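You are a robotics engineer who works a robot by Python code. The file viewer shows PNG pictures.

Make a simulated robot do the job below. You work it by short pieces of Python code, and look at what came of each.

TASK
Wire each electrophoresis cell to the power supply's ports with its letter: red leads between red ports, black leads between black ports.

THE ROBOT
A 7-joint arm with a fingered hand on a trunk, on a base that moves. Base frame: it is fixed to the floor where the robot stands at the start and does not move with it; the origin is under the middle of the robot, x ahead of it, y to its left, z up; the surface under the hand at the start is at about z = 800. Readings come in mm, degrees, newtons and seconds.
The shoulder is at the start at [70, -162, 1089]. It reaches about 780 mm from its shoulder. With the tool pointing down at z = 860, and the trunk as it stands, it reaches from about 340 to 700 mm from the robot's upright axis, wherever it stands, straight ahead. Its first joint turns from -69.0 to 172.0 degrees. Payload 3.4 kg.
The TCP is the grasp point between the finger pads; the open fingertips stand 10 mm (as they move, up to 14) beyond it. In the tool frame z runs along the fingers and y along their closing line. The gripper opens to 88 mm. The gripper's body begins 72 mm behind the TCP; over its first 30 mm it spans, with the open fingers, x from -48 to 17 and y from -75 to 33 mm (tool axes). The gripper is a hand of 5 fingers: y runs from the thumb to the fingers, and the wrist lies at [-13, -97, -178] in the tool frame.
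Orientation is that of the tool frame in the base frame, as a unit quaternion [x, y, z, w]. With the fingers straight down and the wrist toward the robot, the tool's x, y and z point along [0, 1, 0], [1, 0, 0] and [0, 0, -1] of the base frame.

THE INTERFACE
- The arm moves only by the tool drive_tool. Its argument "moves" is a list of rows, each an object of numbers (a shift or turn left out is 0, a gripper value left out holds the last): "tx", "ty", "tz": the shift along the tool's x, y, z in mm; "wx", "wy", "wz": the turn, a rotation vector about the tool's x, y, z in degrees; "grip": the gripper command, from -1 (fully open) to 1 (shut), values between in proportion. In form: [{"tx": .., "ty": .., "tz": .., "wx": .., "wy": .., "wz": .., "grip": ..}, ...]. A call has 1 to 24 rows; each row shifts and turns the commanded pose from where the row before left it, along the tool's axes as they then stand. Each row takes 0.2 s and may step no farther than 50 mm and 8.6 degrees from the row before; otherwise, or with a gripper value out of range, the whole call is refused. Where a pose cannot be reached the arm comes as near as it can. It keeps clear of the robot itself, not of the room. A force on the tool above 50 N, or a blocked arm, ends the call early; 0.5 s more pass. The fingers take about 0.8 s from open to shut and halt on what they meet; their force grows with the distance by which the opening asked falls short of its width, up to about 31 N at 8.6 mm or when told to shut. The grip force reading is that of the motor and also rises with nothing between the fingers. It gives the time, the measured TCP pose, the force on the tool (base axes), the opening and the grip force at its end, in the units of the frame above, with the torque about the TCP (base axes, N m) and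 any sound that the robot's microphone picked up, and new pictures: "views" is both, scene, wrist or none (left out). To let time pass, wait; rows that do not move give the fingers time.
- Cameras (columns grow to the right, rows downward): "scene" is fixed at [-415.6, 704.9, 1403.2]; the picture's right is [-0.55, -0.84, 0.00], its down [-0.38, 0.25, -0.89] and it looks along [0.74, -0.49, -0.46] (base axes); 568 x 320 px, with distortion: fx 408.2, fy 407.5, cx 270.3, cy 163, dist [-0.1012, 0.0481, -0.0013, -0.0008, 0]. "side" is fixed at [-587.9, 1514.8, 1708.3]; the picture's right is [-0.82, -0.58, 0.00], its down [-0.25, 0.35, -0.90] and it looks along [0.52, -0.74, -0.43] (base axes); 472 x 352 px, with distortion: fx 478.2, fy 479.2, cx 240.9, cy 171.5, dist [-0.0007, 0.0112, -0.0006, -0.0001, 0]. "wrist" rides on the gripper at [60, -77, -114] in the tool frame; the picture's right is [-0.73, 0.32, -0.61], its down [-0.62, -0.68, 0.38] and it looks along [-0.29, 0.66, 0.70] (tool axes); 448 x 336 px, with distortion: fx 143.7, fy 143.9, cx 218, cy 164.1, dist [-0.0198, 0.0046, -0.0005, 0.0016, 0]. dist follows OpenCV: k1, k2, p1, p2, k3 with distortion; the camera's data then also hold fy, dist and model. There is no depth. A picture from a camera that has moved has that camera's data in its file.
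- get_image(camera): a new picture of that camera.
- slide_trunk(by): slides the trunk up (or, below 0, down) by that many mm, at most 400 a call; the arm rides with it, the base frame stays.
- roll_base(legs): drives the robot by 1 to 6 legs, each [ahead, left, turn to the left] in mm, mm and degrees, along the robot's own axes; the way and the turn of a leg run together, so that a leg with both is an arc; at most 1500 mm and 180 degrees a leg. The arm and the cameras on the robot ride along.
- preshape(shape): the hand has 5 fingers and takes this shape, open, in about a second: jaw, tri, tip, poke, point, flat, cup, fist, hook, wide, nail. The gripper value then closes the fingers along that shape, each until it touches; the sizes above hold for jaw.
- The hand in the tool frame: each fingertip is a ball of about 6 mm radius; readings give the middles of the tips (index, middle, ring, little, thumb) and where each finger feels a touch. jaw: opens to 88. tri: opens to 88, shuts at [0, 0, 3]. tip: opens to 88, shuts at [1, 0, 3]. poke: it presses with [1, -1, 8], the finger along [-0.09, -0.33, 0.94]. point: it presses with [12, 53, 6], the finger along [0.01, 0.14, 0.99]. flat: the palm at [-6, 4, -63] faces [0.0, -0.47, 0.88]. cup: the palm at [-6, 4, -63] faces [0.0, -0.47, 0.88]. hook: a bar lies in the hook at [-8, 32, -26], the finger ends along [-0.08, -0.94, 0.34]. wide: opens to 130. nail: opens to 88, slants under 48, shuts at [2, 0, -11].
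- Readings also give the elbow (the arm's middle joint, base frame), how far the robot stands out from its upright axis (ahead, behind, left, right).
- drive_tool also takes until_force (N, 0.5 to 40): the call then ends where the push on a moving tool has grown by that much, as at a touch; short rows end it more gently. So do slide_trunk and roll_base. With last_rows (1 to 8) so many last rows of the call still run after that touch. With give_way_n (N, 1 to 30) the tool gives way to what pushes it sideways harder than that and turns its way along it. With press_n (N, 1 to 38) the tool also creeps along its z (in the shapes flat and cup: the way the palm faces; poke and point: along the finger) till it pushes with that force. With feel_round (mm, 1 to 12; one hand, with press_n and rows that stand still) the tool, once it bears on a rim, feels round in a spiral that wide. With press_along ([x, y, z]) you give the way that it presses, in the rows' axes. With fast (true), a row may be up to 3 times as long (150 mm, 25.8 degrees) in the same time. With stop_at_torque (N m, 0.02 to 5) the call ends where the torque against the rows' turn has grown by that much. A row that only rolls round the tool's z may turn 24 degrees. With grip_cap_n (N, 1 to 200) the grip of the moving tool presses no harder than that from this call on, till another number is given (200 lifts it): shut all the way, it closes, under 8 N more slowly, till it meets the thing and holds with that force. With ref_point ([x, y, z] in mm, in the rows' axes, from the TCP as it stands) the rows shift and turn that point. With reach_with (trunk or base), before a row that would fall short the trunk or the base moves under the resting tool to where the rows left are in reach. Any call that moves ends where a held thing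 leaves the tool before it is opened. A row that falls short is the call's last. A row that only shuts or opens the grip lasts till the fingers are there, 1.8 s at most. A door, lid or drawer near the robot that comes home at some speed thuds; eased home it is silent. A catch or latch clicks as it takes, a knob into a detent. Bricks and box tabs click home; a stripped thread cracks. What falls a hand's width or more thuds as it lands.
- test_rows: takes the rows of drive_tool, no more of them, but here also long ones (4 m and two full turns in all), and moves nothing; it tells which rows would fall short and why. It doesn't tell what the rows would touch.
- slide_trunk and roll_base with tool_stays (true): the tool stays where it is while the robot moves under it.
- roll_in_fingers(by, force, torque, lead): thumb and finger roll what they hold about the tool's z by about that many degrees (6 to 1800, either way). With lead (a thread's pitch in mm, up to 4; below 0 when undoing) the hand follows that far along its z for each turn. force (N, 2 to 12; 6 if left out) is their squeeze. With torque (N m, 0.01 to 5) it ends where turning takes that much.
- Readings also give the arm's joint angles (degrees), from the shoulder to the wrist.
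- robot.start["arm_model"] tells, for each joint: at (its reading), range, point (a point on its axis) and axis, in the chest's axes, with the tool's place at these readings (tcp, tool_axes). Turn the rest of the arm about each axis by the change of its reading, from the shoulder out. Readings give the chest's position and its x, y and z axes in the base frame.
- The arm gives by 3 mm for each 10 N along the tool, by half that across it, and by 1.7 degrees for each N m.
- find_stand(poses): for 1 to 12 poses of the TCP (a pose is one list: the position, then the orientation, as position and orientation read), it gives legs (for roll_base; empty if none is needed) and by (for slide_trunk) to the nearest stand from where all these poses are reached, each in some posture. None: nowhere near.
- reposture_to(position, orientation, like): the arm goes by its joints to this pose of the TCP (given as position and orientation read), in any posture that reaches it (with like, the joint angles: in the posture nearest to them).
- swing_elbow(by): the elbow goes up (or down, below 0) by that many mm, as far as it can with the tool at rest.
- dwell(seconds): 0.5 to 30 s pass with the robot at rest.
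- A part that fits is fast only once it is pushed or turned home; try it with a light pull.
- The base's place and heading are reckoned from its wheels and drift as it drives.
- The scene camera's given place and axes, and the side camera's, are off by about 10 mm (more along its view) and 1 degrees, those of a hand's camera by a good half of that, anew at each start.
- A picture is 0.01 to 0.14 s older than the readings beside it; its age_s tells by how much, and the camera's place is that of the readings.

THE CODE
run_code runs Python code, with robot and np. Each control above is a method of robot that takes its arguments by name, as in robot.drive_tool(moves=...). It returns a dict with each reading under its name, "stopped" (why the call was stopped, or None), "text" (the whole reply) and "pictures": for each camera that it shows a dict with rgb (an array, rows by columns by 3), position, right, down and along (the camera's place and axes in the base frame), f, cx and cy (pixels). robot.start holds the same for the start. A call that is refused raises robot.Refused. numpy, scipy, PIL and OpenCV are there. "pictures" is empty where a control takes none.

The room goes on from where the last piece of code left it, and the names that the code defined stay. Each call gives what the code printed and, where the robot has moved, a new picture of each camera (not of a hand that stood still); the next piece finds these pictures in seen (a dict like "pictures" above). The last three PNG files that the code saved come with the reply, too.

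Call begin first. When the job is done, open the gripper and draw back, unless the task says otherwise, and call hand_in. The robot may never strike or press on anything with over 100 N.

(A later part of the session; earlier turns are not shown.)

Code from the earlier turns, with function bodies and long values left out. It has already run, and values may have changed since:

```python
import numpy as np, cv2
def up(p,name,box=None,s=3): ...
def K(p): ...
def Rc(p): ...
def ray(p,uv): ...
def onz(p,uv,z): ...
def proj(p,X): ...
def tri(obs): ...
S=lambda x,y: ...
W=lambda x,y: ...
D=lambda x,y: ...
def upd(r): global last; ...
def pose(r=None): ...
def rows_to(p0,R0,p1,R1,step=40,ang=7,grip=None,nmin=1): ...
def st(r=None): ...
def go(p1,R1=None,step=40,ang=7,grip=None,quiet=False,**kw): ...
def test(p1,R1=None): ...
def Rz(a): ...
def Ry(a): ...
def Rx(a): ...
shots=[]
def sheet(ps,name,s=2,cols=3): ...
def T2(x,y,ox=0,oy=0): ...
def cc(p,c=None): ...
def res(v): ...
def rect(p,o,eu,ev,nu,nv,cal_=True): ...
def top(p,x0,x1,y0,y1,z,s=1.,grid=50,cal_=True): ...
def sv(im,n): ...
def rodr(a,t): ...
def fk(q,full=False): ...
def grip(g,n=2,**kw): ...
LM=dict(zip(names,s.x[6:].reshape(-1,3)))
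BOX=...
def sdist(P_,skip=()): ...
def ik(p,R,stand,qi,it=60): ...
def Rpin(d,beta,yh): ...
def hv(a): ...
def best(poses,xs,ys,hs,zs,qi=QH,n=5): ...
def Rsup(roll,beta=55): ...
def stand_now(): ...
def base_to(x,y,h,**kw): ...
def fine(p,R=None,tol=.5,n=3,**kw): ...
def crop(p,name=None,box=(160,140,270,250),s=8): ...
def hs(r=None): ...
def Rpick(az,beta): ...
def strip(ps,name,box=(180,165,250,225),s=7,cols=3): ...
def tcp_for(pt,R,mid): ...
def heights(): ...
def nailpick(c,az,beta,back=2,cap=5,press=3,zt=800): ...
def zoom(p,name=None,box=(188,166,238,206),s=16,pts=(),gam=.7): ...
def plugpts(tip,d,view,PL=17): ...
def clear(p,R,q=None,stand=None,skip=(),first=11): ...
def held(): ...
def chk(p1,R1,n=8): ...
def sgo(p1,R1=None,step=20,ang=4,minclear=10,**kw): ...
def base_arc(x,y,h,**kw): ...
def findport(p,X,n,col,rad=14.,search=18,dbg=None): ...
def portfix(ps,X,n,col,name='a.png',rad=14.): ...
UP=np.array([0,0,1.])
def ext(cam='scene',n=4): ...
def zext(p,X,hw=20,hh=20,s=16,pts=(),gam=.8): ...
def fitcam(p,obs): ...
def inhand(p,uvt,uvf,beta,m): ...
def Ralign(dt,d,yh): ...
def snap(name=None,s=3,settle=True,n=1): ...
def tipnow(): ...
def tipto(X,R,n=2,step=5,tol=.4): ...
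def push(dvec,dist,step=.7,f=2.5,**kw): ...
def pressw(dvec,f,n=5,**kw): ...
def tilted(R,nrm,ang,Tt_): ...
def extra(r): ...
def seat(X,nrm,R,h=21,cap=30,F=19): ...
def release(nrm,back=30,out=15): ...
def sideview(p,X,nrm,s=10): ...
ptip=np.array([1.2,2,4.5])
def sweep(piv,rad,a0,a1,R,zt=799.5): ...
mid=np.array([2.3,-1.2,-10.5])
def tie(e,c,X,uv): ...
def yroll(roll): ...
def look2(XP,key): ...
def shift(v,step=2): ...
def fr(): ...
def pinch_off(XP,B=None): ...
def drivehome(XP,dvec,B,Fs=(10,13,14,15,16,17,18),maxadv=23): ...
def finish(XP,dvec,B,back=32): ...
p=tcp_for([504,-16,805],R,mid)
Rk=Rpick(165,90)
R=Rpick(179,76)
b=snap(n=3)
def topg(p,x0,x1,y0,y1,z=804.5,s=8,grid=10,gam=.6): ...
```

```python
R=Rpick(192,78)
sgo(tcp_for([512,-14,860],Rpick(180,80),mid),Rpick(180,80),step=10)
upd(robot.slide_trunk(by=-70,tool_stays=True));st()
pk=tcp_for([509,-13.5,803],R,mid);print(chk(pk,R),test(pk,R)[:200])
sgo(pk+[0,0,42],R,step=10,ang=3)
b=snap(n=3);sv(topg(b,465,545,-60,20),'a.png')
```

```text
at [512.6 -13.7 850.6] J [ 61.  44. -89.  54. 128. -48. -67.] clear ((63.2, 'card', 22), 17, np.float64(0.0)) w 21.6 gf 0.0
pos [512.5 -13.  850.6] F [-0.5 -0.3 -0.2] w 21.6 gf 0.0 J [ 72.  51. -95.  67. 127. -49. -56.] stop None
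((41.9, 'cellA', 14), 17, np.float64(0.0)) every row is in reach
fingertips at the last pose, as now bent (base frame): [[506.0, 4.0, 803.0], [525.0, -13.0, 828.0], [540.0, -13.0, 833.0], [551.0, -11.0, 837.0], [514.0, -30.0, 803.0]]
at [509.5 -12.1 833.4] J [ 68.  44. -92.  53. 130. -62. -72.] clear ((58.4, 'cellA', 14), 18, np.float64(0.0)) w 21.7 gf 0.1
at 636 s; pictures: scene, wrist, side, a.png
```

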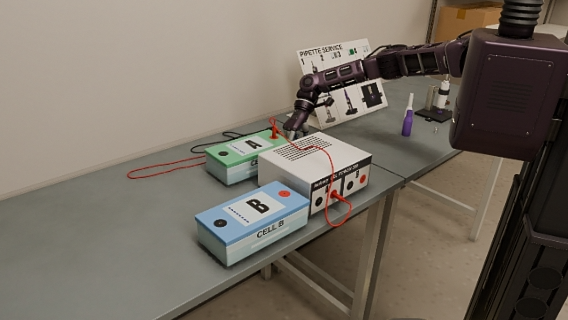

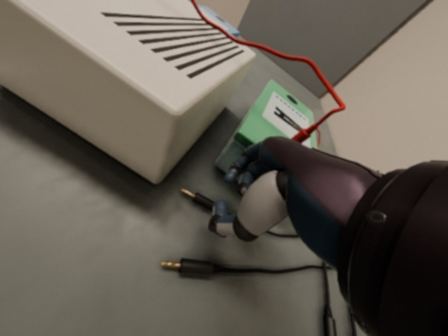

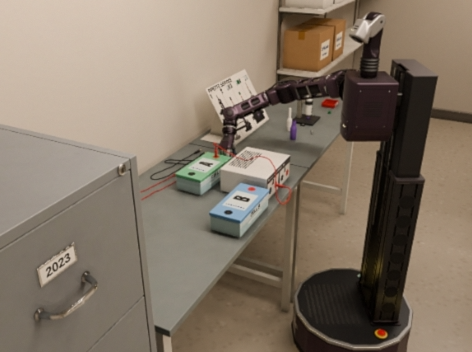

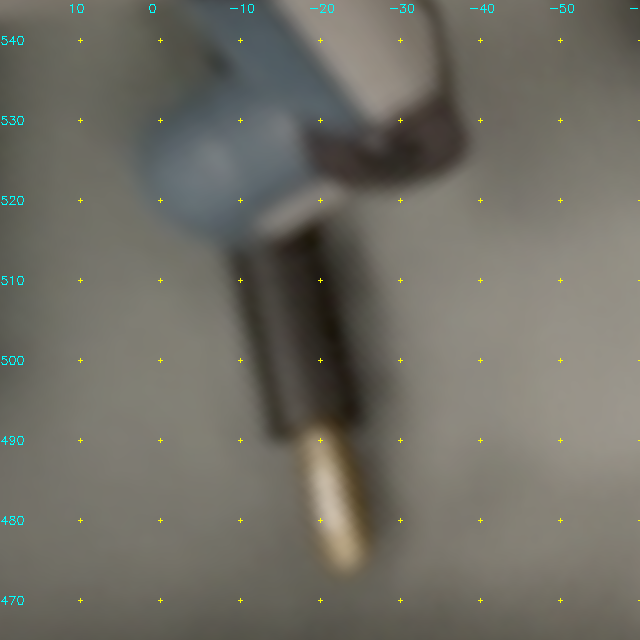

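```python
nailpick((505.5,-15.6),192.5,78,back=3,zt=799)
grip(1,3,grip_cap_n=16);hs()
ref=snap(settle=False,n=2)
go(pose()[0]+[0,0,12],step=3,quiet=True);hs();now=snap(n=2)
sv(np.hstack([zoom(ref,s=14,gam=.5),zoom(now,s=14,gam=.5)]),'a.png')
```

```text
approach err [-0.3 -0.   1.9]
pos [508.6 -14.  794.9] F [0.4 1.4 0.9] w 22.5 gf 0.0 J [ 64.  40. -89.  45. 130. -62. -78.] stop stopped in row 16: the force on the tool changed by as much as was asked; the commanded pose now lies on the row's line, as far along as the tool got
   err 8.7 mm 0.3 deg
  w 22.9 gf 0.0 tips [[2.1, 16.9, -10.3], [-8.3, -3.4, -39.4], [1.0, -17.0, -12.3]] touch [[-2.3, 13.1, -5.1], None, None, None, [-2.2, -15.9, -6.6]] F [0.46, 0.13, 2.49] pos [508.6, -14.3, 794.5] 
[805.0, 831.4, 836.1, 839.0, 806.7]
  w 7.6 gf 5.3 tips [[3.0, 7.7, -11.3], [-6.9, -3.2, -46.8], [2.0, -11.7, -11.9]] touch [[2.4, 6.0, -8.8], None, None, None, [1.9, -8.1, -11.6]] F [0.21, 0.06, 2.75] pos [508.6, -12.9, 793.9] 
[805.6, 838.2, 841.7, 842.7, 805.9]
  w 7.6 gf 5.1 tips [[3.0, 7.7, -11.3], [-7.0, -1.7, -48.7], [2.0, -11.7, -11.9]] touch [[1.8, 5.4, -9.0], None, None, None, [2.0, -7.9, -10.7]] F [0.64, -0.43, 4.15] pos [508.7, -12.8, 793.9] 
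  w 7.2 gf 15.7 tips [[3.0, 6.3, -10.7], [-7.5, -1.6, -49.2], [3.1, -11.0, -11.4]] touch [[2.4, 4.7, -10.0], None, None, None, [3.4, -7.9, -12.0]] F [0.6, -0.32, 3.83] pos [508.6, -12.5, 793.6] 
  w 6.1 gf 7.6 tips [[3.0, 8.4, -10.5], [-6.8, -2.9, -49.7], [3.1, -11.7, -12.1]] touch [[3.6, 4.2, -9.2], None, None, None, [2.7, -7.3, -11.1]] F [-0.5, 0.1, -0.1] pos [507.7, -13.2, 805.6]
at 647 s; pictures: scene, wrist, side, a.png
```

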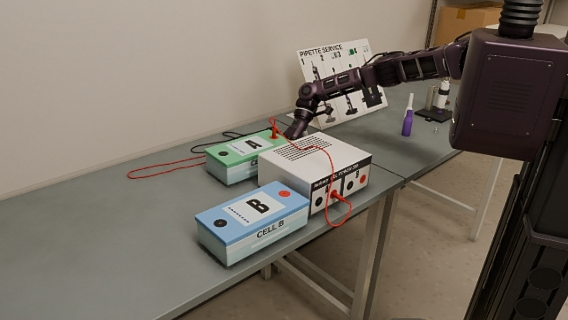

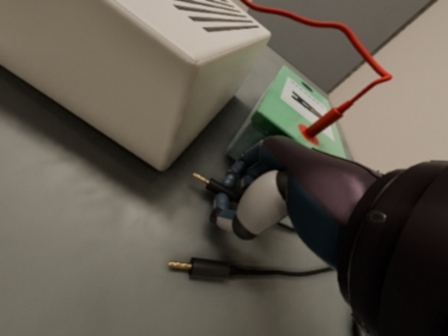

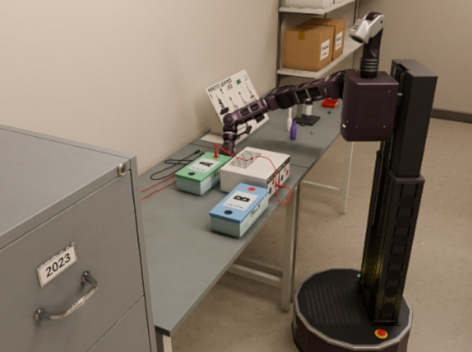

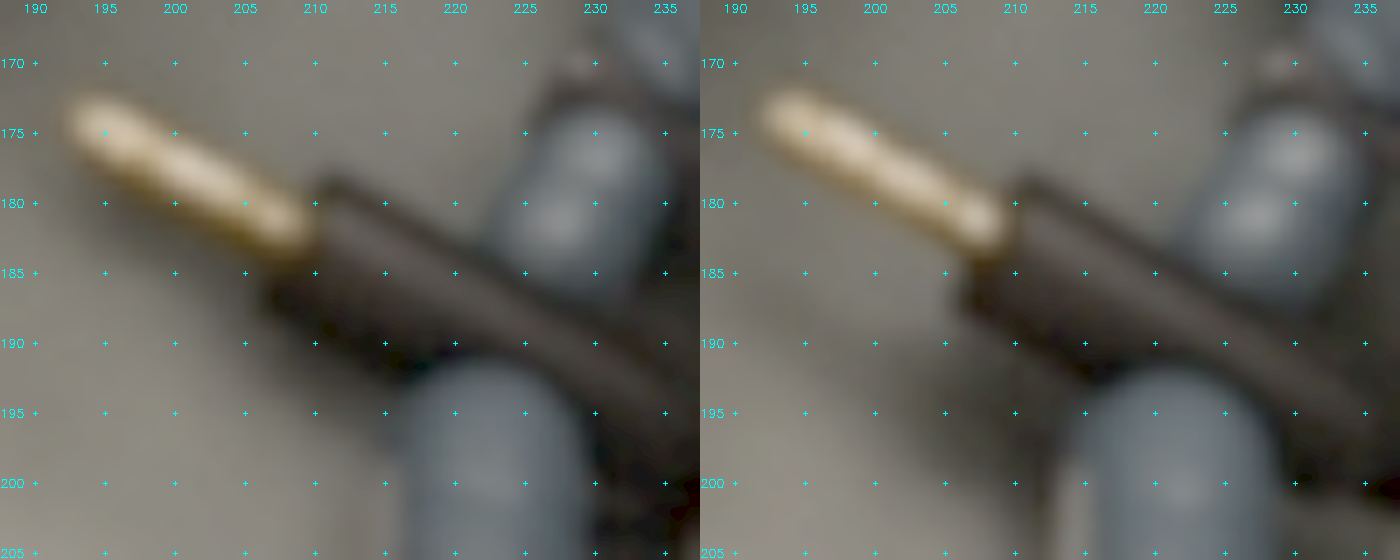

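```python
sgo([520,-25,900],Rpick(185,78),step=10)
sgo([560,-30,1020],Rpick(150,78),step=12,ang=3)
upd(robot.slide_trunk(by=50,tool_stays=True))
sgo([610,30,1040],Rpin(hv(125),78,hv(35)+.25*UP),step=12,ang=3)
base_arc(-50,170,12)
hs();b=snap('b.png')
```

```text
at [519.3 -26.3 899.2] J [ 75.  52. -91.  65. 126. -61. -58.] clear ((51.7, 'cellA', 14), 18, np.float64(0.0)) w 6.1 gf 7.5
at [ 559.8  -28.9 1020.6] J [ 95.  63. -98.  82. 108. -51.  -6.] clear ((63.8, 'card', 22), 21, np.float64(0.0)) w 6.2 gf 6.8
at [ 609.4   30.5 1038.4] J [  91.   56. -104.   85.   64.  -29.   50.] clear ((121.4, 'card', 15), 40, np.float64(0.0)) w 5.7 gf 7.0
base [-52.0, 169.3, 12.6] None tcp [623.9, 52.4, 1039.7] w 5.7
  w 5.7 gf 7.2 tips [[3.2, 8.2, -10.7], [-6.8, -2.9, -49.7], [3.4, -12.0, -10.9]] touch [[2.8, 3.3, -10.5], None, None, None, [2.9, -8.2, -10.8]] F [-0.1, 0.1, 0.9] pos [623.9, 52.4, 1039.7]
at 660 s; pictures: scene, wrist, side, b.png
```

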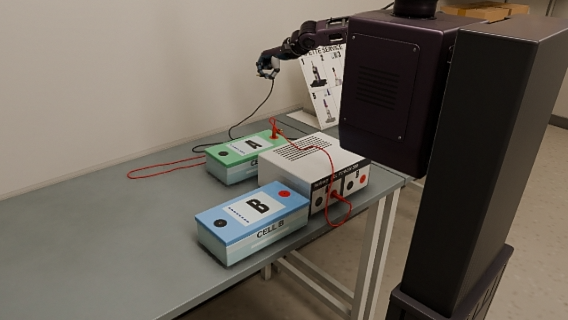

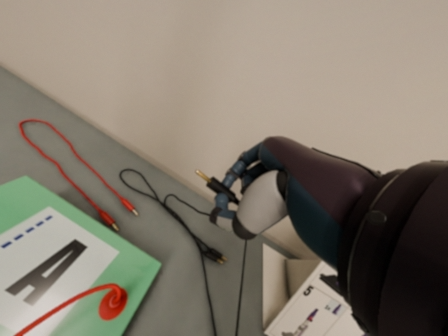

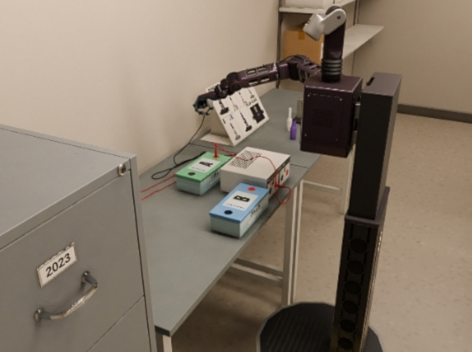

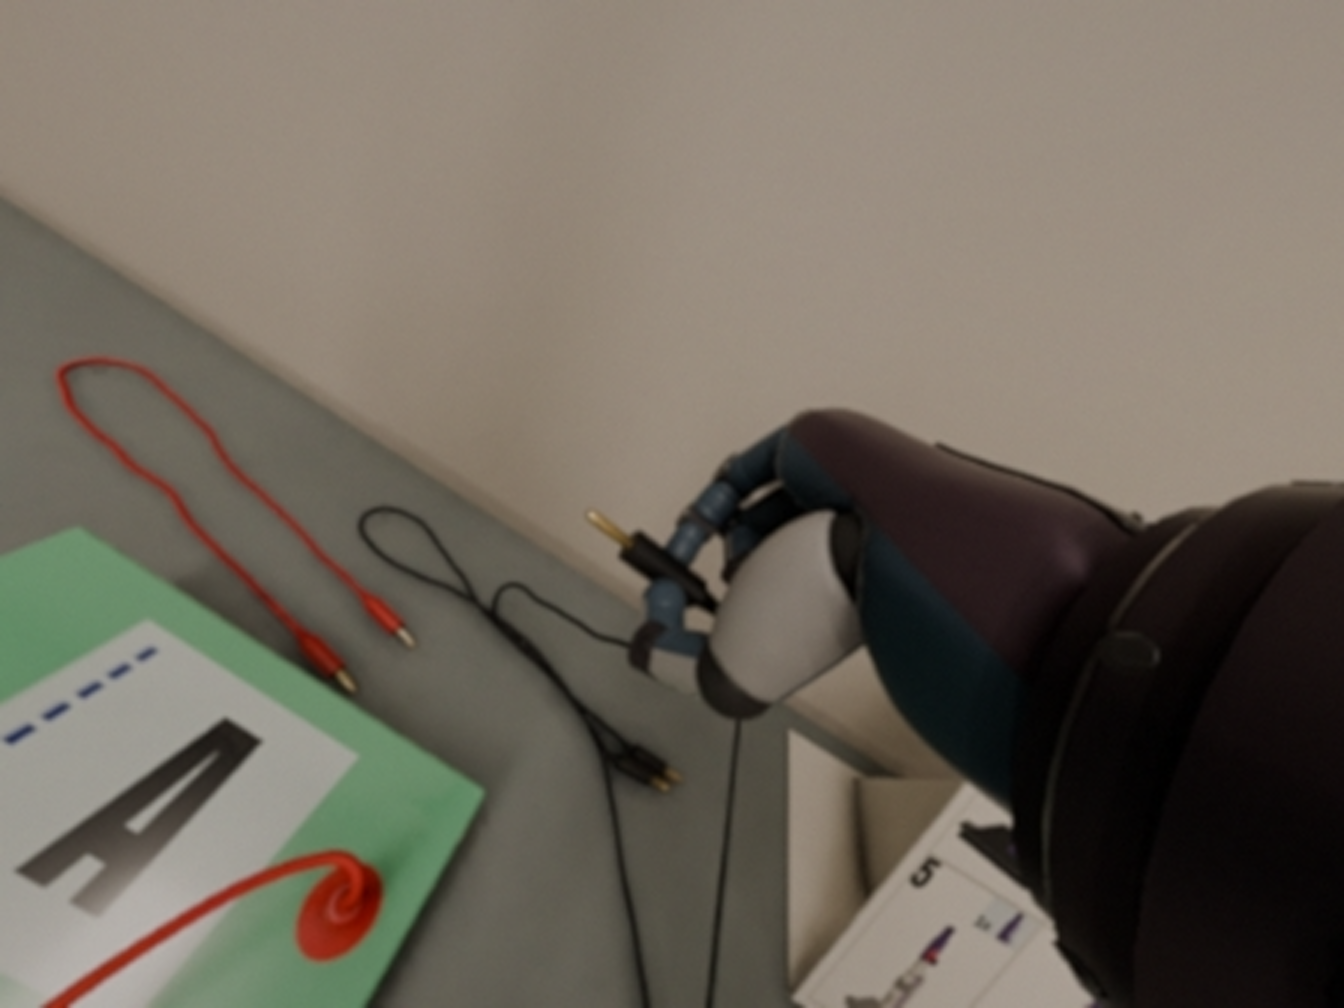

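```python
b=snap(n=4);e=ext();e2=ext('side')
sv(np.hstack([zoom(b,box=(110,160,240,280),s=7,gam=.6),zoom(e,box=(205,60,305,180),s=7,gam=.7)]),'a.png')
sv(np.hstack([topg(b,560,820,-120,300,802,2.5,50),zoom(e2,box=(150,95,230,195),s=7)[:650]]),'b.png')
```

```text
at 661 s; pictures: scene, wrist, side, a.png, b.png
```

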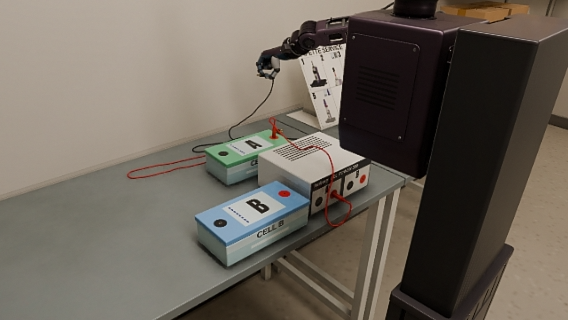

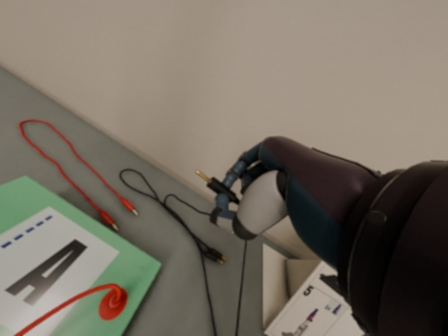

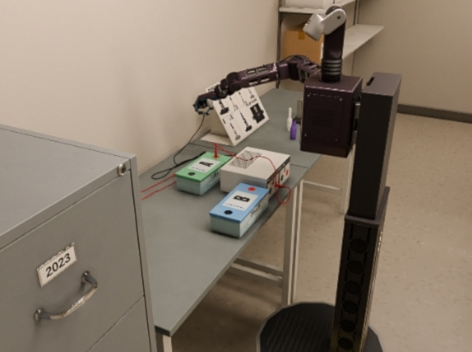

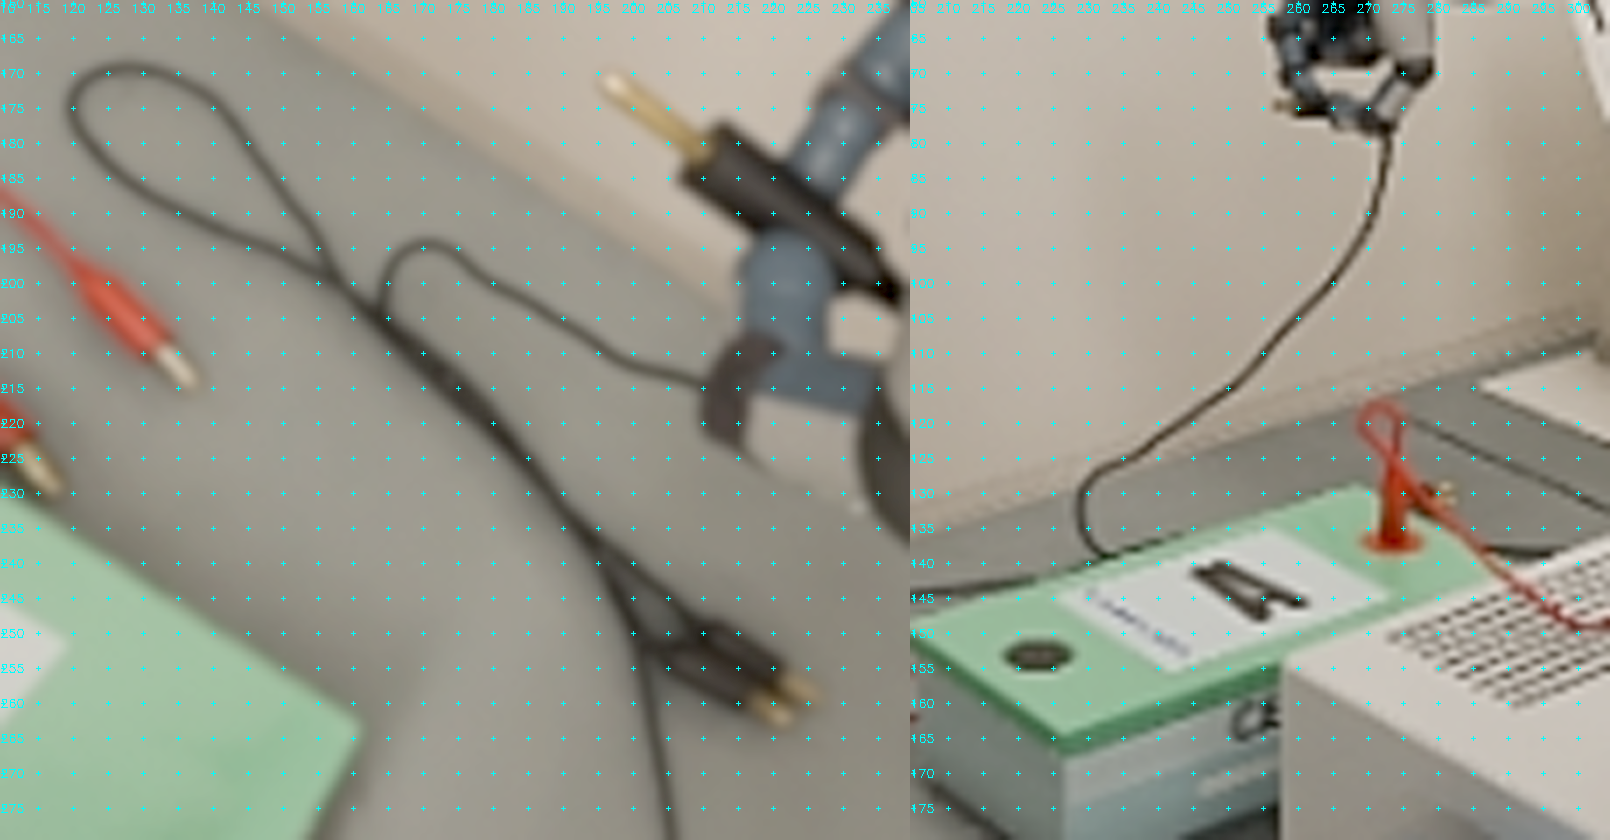

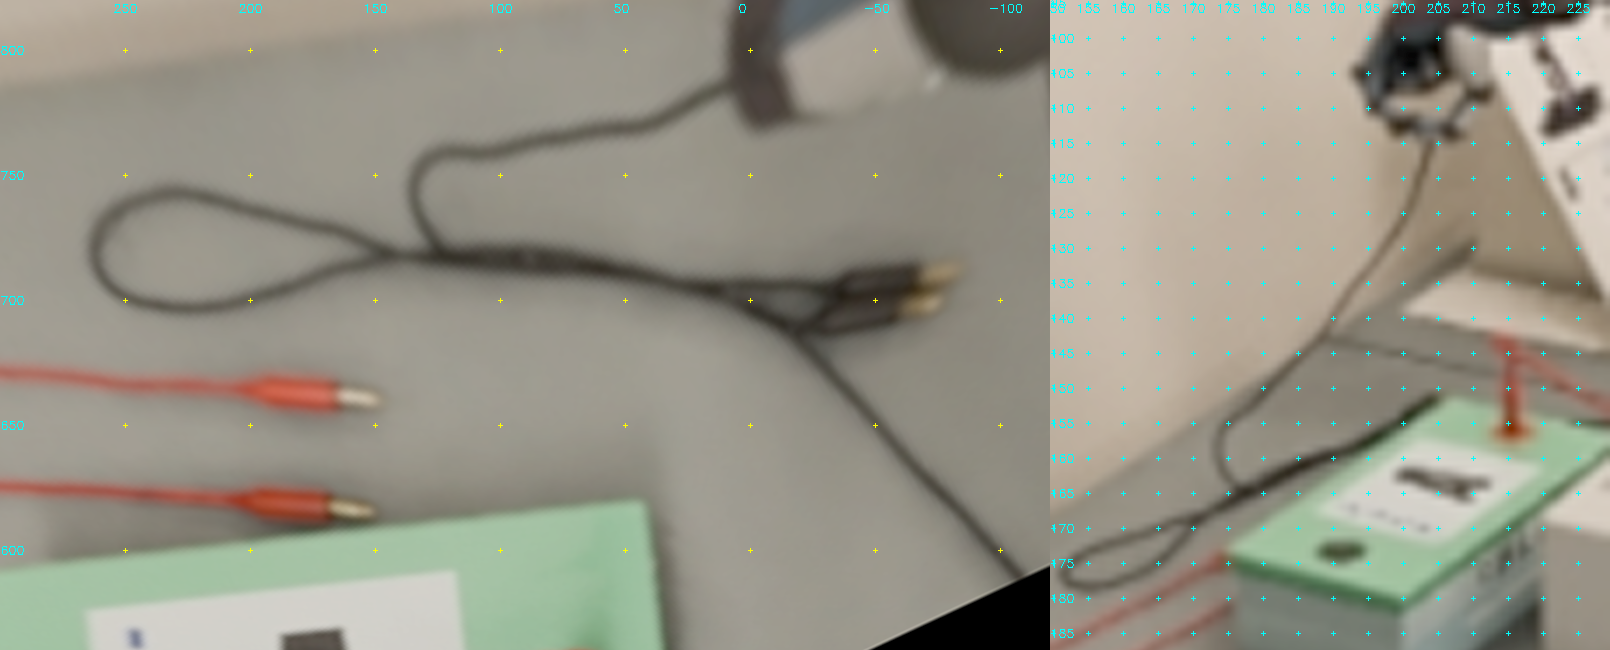

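```python
sgo([590,160,1100],step=8)
b=snap(n=4);e2=ext('side');e=ext()
sv(np.hstack([topg(b,560,820,-120,300,802,2.5,50),zoom(e2,box=(140,95,230,195),s=7)[:650]]),'b.png');hs()
```

```text
at [ 590.7  159.6 1099.4] J [ 95.  48. -98.  97.  52. -47.  70.] clear ((214.5, 'wall', 14), 34, np.float64(0.0)) w 7.2 gf 6.6
  w 7.2 gf 6.8 tips [[2.4, 8.0, -11.1], [-6.8, -2.9, -49.7], [3.3, -12.0, -11.7]] touch [[3.6, 4.0, -11.1], None, None, None, [3.0, -8.2, -11.8]] F [0.01, 0.01, -0.38] pos [590.4, 160.1, 1099.7]
at 666 s; pictures: scene, wrist, side, b.png
```

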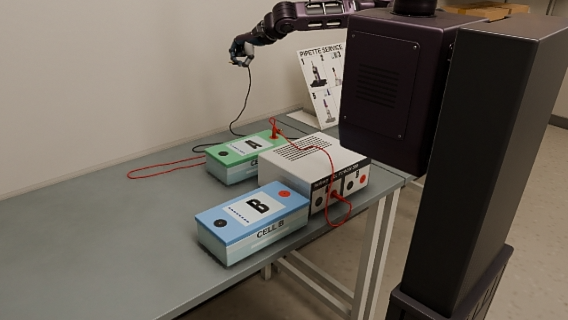

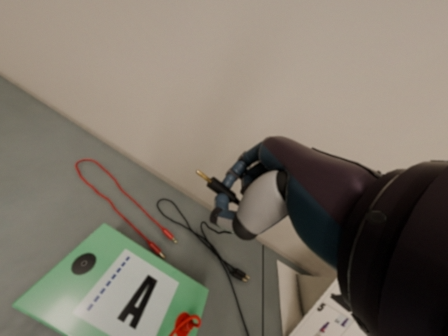

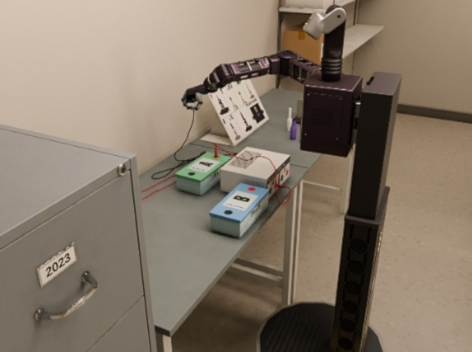

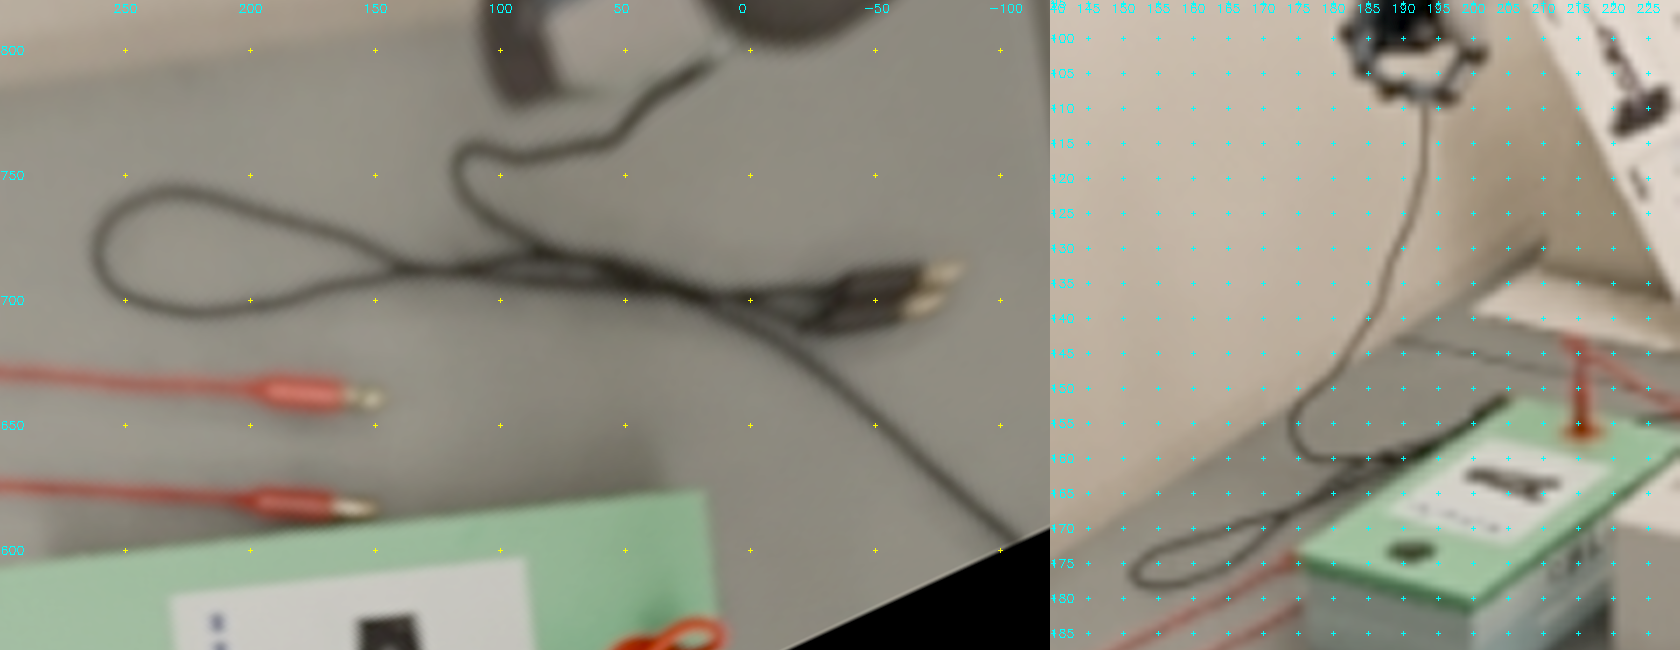

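```python
sgo([560,220,1080],Rpick(115,78),step=10,ang=3)
base_arc(-80,400,-8,tool_stays=True);st()
base_arc(-110,640,-22,tool_stays=True);st()
b=snap('b.png',n=2);hs()
```

```text
at [ 558.8  220.9 1079.9] J [  98.   37. -100.   87.   79.  -50.   46.] clear ((222.7, 'wall', 14), 32, np.float64(0.0)) w 6.5 gf 7.2
base [-83.8, 401.4, -8.2] None tcp [558.4, 221.1, 1079.4] w 6.4
pos [ 558.4  221.1 1079.4] F [-0.5 -0.2 -0.1] w 6.4 gf 7.2 J [ 90.  27. -87.  54. 104. -56.  -7.] stop None
base [-95.2, 454.5, -11.3] None tcp [560.2, 222.0, 1079.6] w 6.4
pos [ 560.2  222.  1079.6] F [0.5 0.1 0.3] w 6.4 gf 6.7 J [ 89.  18. -83.  31. 109. -63. -24.] stop None
  w 6.4 gf 7.4 tips [[2.7, 7.3, -9.9], [-6.8, -2.9, -49.7], [2.2, -12.4, -11.7]] touch [[2.5, 4.1, -11.2], None, None, None, [1.4, -7.9, -10.6]] F [0.21, 0.13, 0.35] pos [560.3, 221.6, 1079.6]
at 676 s; pictures: scene, wrist, side, b.png
```

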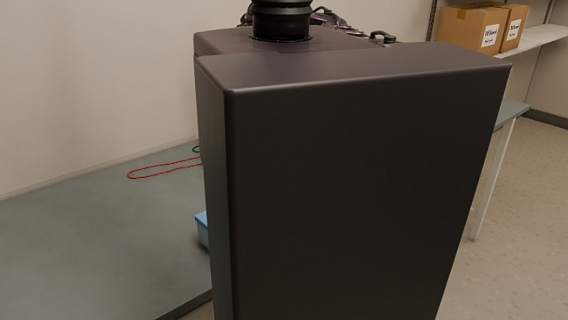

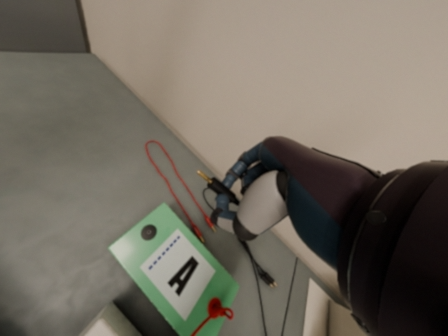

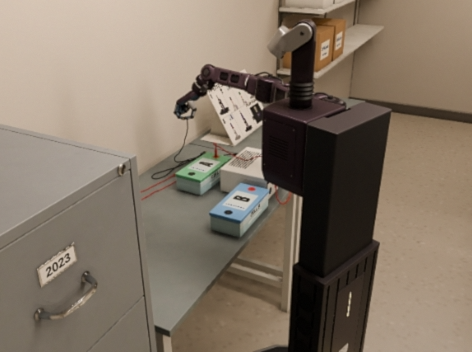

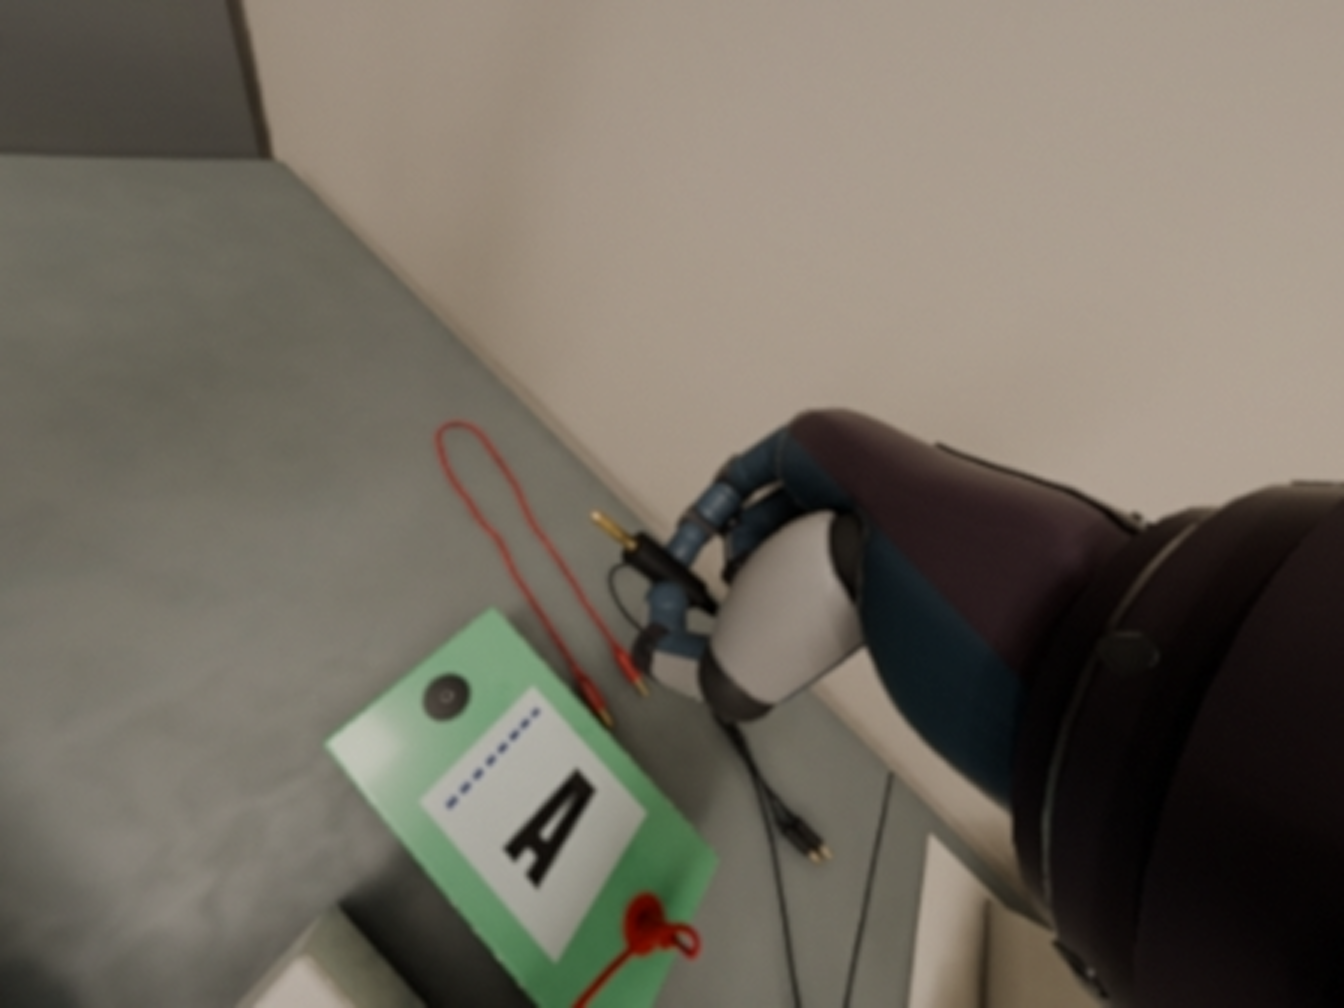

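```python
Rins=Rpin([0,0,-1],82,hv(28))
Rmid=Rpin(hv(118)-UP,80,hv(28))
sgo([510,280,1060],Rmid,step=12,ang=3)
base_arc(-110,630,-22,tool_stays=True);st()
v=[snap()]
upd(robot.slide_trunk(by=-90,tool_stays=True))
pB=LM['Ab']
sgo(tcp_for(pB+[0,0,170],Rins,mid),Rins,step=12,ang=3);v.append(snap())
sgo(tcp_for(pB+[0,0,125],Rins,mid),Rins,step=12);v.append(snap('b.png',n=2))
X=portfix(v,pB,UP,'k','c.png');hs()
zoom(v[-1],'a.png',s=14,box=(188,160,238,205));None
```

```text
at [ 508.7  279.6 1059.4] J [ 100.   24. -109.   93.   47.  -61.   35.] clear ((215.4, 'table', 33), 23, np.float64(0.0)) w 6.4 gf 7.5
base [-108.5, 627.6, -21.7] None tcp [505.8, 279.3, 1059.5] w 6.0
pos [ 505.8  279.3 1059.5] F [-0.8 -0.2  0.1] w 6.0 gf 7.1 J [  97.   24. -108.   69.   64.  -39.    2.] stop None
at [ 519.4  248.8 1046.8] J [  98.   24. -116.   82.    5.  -57.   26.] clear ((122.4, 'cellB', 17), 24, np.float64(0.0)) w 6.0 gf 6.9
at [ 520.1  245.9 1002.6] J [  92.   22. -116.   78.   -1.  -57.   30.] clear ((87.5, 'cellB', 17), 24, np.float64(0.0)) w 6.3 gf 7.3
  on plane [513.9 247.6 876.6] r 13.8 n 90 res 0.06
  on plane [514.8 248.  876.6] r 14.2 n 90 res 0.09
  on plane [512.6 247.4 876.6] r 14.1 n 90 res 0.10
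  triangulated [514.5 247.2 876. ] [0.2 1.  0.8]
  w 6.3 gf 7.3 tips [[3.4, 8.2, -9.7], [-6.8, -2.9, -49.7], [1.9, -12.1, -11.9]] touch [[3.0, 4.2, -10.1], None, None, None, [2.0, -8.0, -11.1]] F [0.17, -0.17, -0.39] pos [519.2, 246.8, 1000.4]
at 693 s; pictures: scene, wrist, side, b.png, c.png, a.png
```

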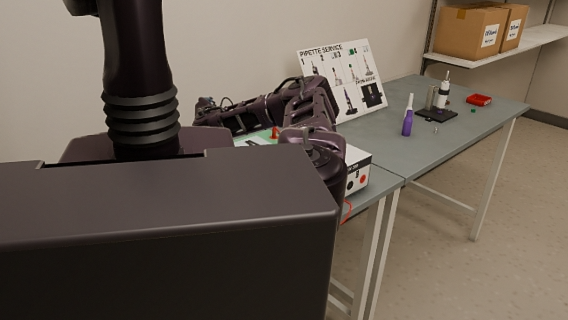

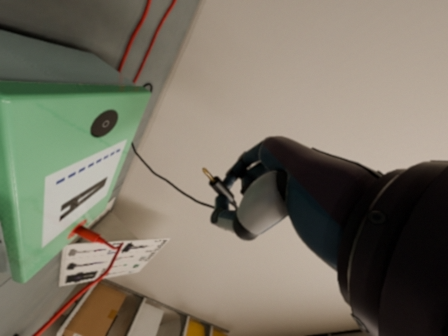

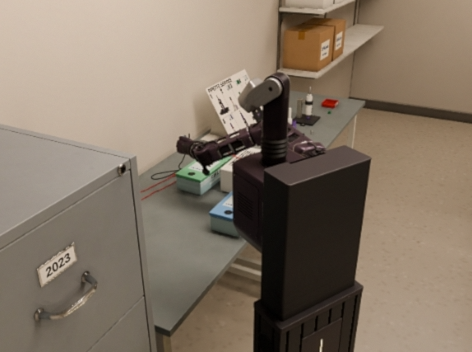

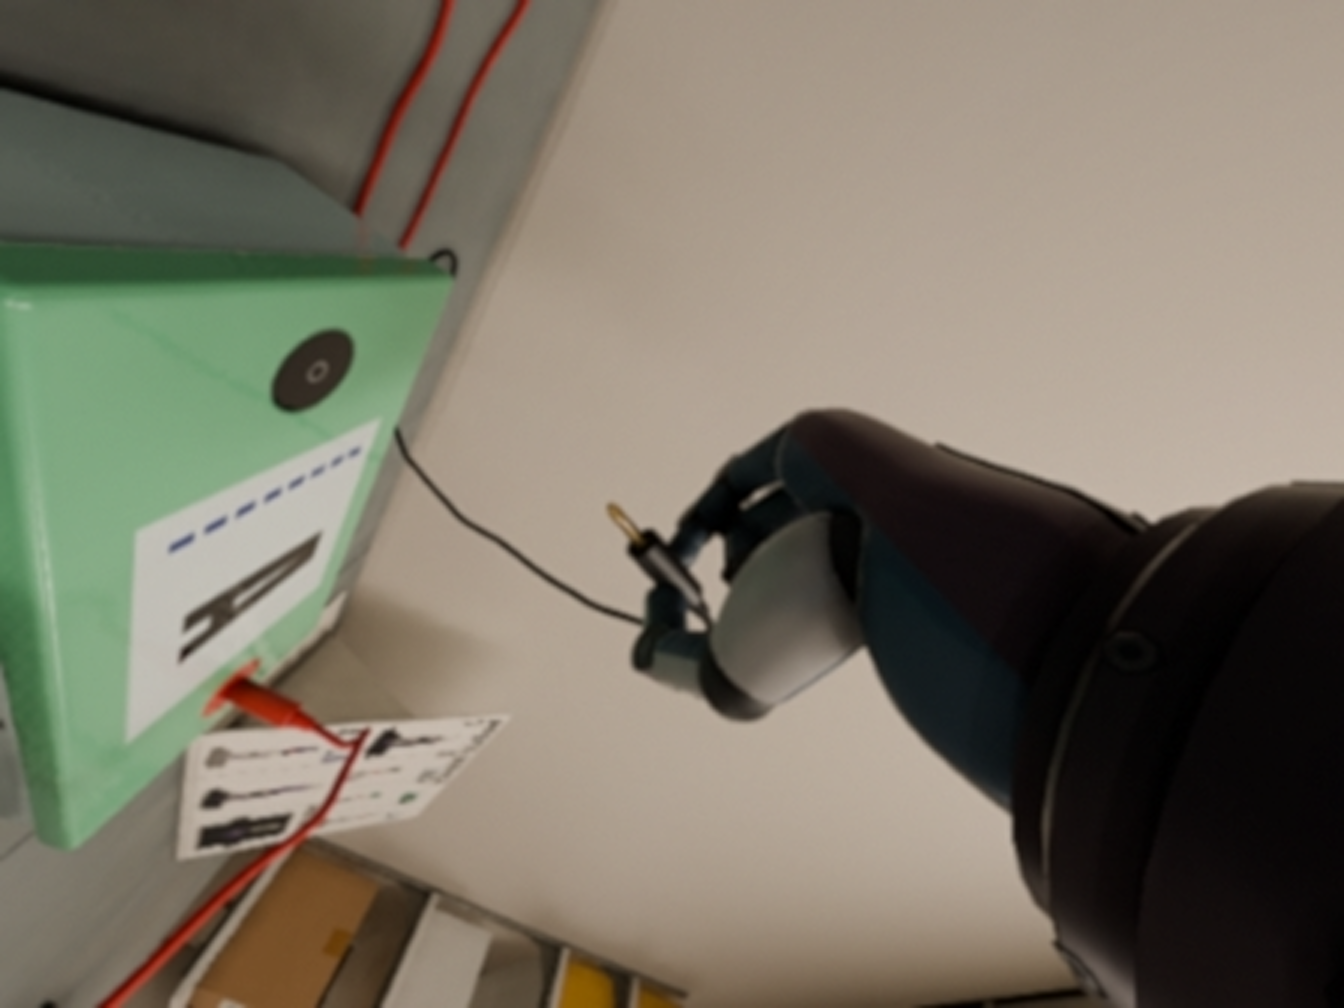

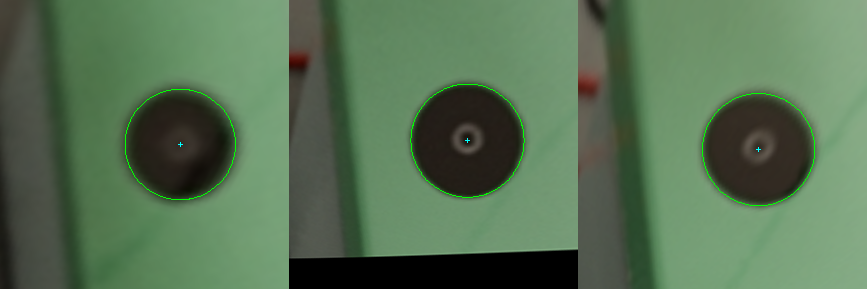

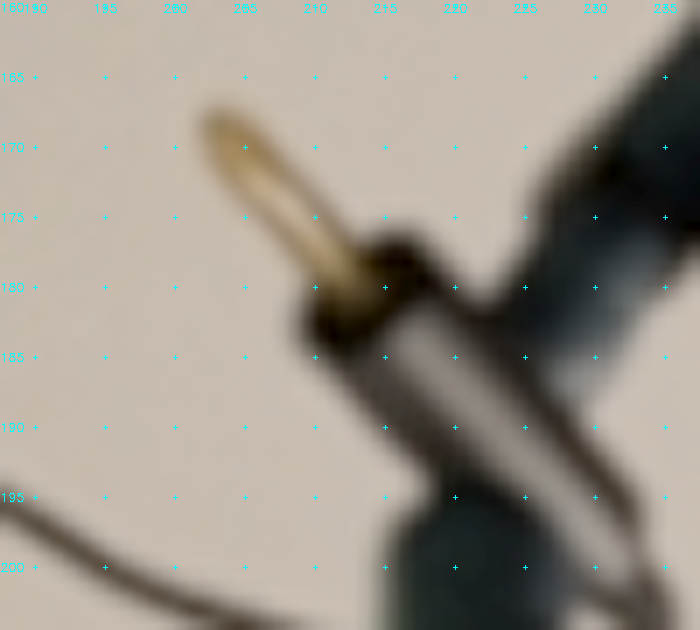

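```python
XA=np.array([514.,247.5,876.6]);w=v[-1]
# shift the collision model by the base drift
def reshift(dx):
    global BOX,DR
    dd=np.array(dx[:2])-DR
    BOX={k:(tuple(np.array(c)+dd),h,a,z0,z1) for k,(c,h,a,z0,z1) in BOX.items()};DR=np.array(dx[:2],float)
DR=np.zeros(2);reshift(XA-LM['Ab'])
def fitb(w,uvt,uvf,yaw=1.5,m=(2.6,-2.,-10.)):
    bs=np.arange(60,130,.5);b=min(bs,key=lambda b:abs(inhand(w,uvt,uvf,b,m)[2]['yaw']-yaw));T_,d,inf=inhand(w,uvt,uvf,b,m);print('beta',b,T_,inf);return T_,d,b
Tt,dt,be=fitb(w,(202.2,167.3),(213.0,180.7))
for bh in (82,90,95):
    R=Rpin([0,0,-1],bh,hv(22));print(bh,chk(XA-R@Tt,R))
R=Rpin([0,0,-1],90,hv(22))
sgo(XA+[0,0,14]-R@Tt,R,step=8,ang=2,minclear=5)
w=snap('b.png',n=2);zoom(w,'a.png',s=14,box=(188,160,238,205));hs()
```

```text
beta 106.5 [ 37.9  -3.3 -18.4] {'yaw': 1.4, 'pin': 17.5, 'front': 18.8, 'off': -3.0}
82 ((40.3, 'table', 17), 24, np.float64(0.0))
90 ((25.0, 'table', 17), 22, np.float64(0.0))
95 ((15.8, 'table', 17), 20, np.float64(0.0))
at [523.2 232.  928. ] J [  79.   14. -118.   60.  -14.  -61.   37.] clear ((39.0, 'table', 17), 21, np.float64(0.0)) w 6.3 gf 7.2
  w 6.3 gf 7.2 tips [[3.4, 8.2, -9.7], [-6.8, -2.9, -49.7], [1.9, -12.1, -11.9]] touch [[3.5, 3.7, -10.7], None, None, None, [3.0, -7.5, -12.3]] F [0.01, -0.21, -0.21] pos [523.1, 232.4, 928.3]
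at 696 s; pictures: scene, wrist, side, b.png, a.png
```

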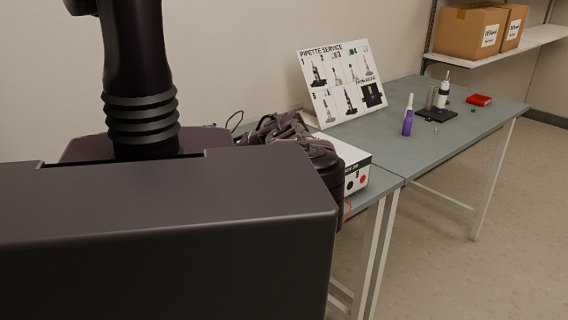

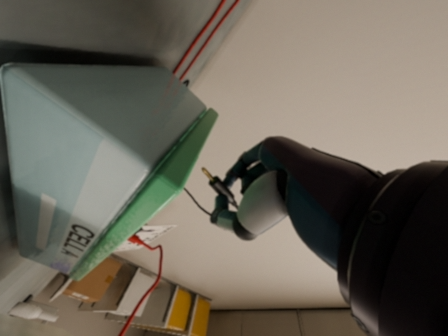

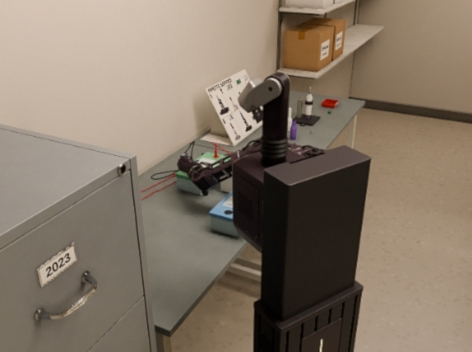

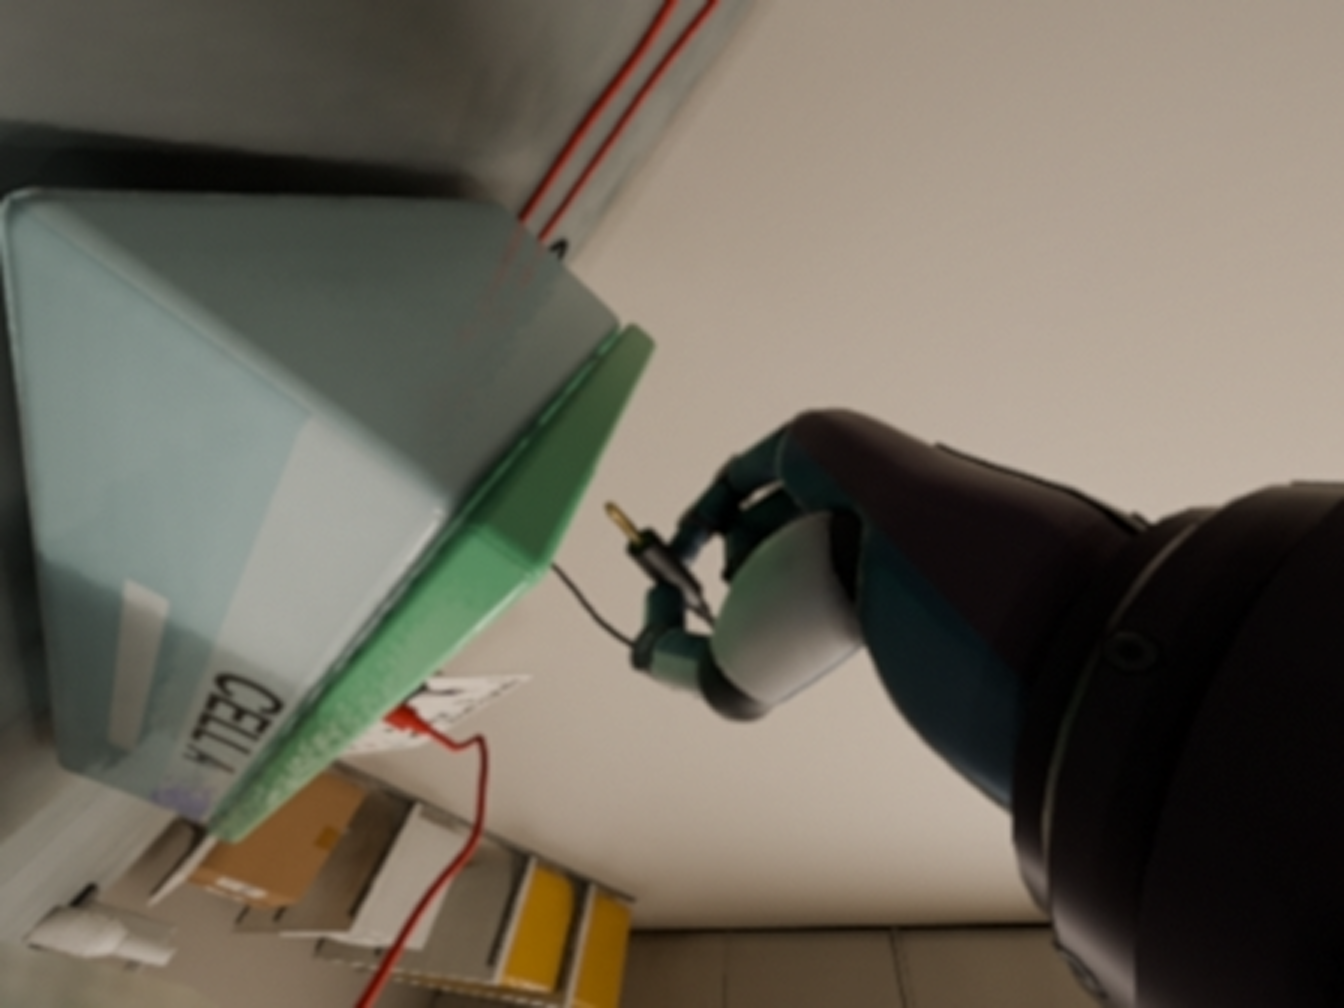

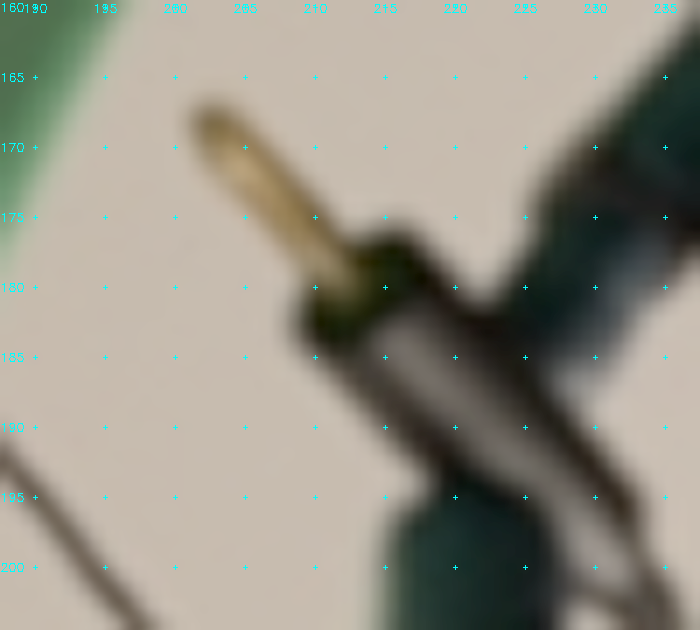

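```python
Tt,dt,be=fitb(w,(201.6,167.1),(212.6,180.4))
BU=np.array([[0,0,-1.],[1,0,0],[0,1,0]])
pinch=Tt-dt*((Tt-np.array([2.6,-2,-10]))@dt);Lp=np.linalg.norm(Tt-pinch);print(pinch,Lp)
def tipavg(X,n=1):
    return (tipnow()+snap()['tcp']+pose()[1]@Tt)/2-X
e_=tipavg(XA);shift(-e_+[0,0,5],4);print('pre',tipavg(XA))
r=push([0,0,-1],12,.6,1.5);print(r['stopped'] is not None,'tip',tipavg(XA));w1=shots[-1]
def presslat(dvec,f,lat,n=8):
    R=pose()[1];t=R.T@np.array(lat,float)/n
    return upd(robot.drive_tool(moves=[dict(tx=float(t[0]),ty=float(t[1]),tz=float(t[2]))]*n+[{}]*3,press_n=f,press_along=[float(x) for x in R.T@np.array(dvec,float)]))
lat=(pose()[1]@(Tt-pinch))*[1,1,0];print('lat',lat)
r=presslat([0,0,-1],2.5,lat,12);hs();print('pinch',pinch_off(XA,BU),'L',Lp)
w=snap(n=2);sv(np.hstack([zoom(x,s=14,box=(188,160,238,205)) for x in (w1,w)]),'a.png')
```

```text
beta 105.5 [ 38.4  -3.2 -17.9] {'yaw': 1.5, 'pin': 17.4, 'front': 19.2, 'off': -2.9}
[ 3.2 -4.1 -8.2] 36.53050558763743
pre [0.4 0.8 6.1]
True tip [ 0.6 -0.8 -3.5]
lat [-2.9  9.3 -0. ]
  w 6.0 gf 16.6 tips [[5.3, 6.7, -9.6], [-6.8, -2.9, -49.7], [2.0, -11.0, -12.0]] touch [[5.1, 4.5, -12.0], None, None, None, [3.2, -7.4, -12.4]] F [-0.31, -1.03, 2.26] pos [522.2, 239.3, 911.8] 
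pinch [-32.    1.3  -2.2] L 36.53050558763743
at 707 s; pictures: scene, wrist, side, a.png
```

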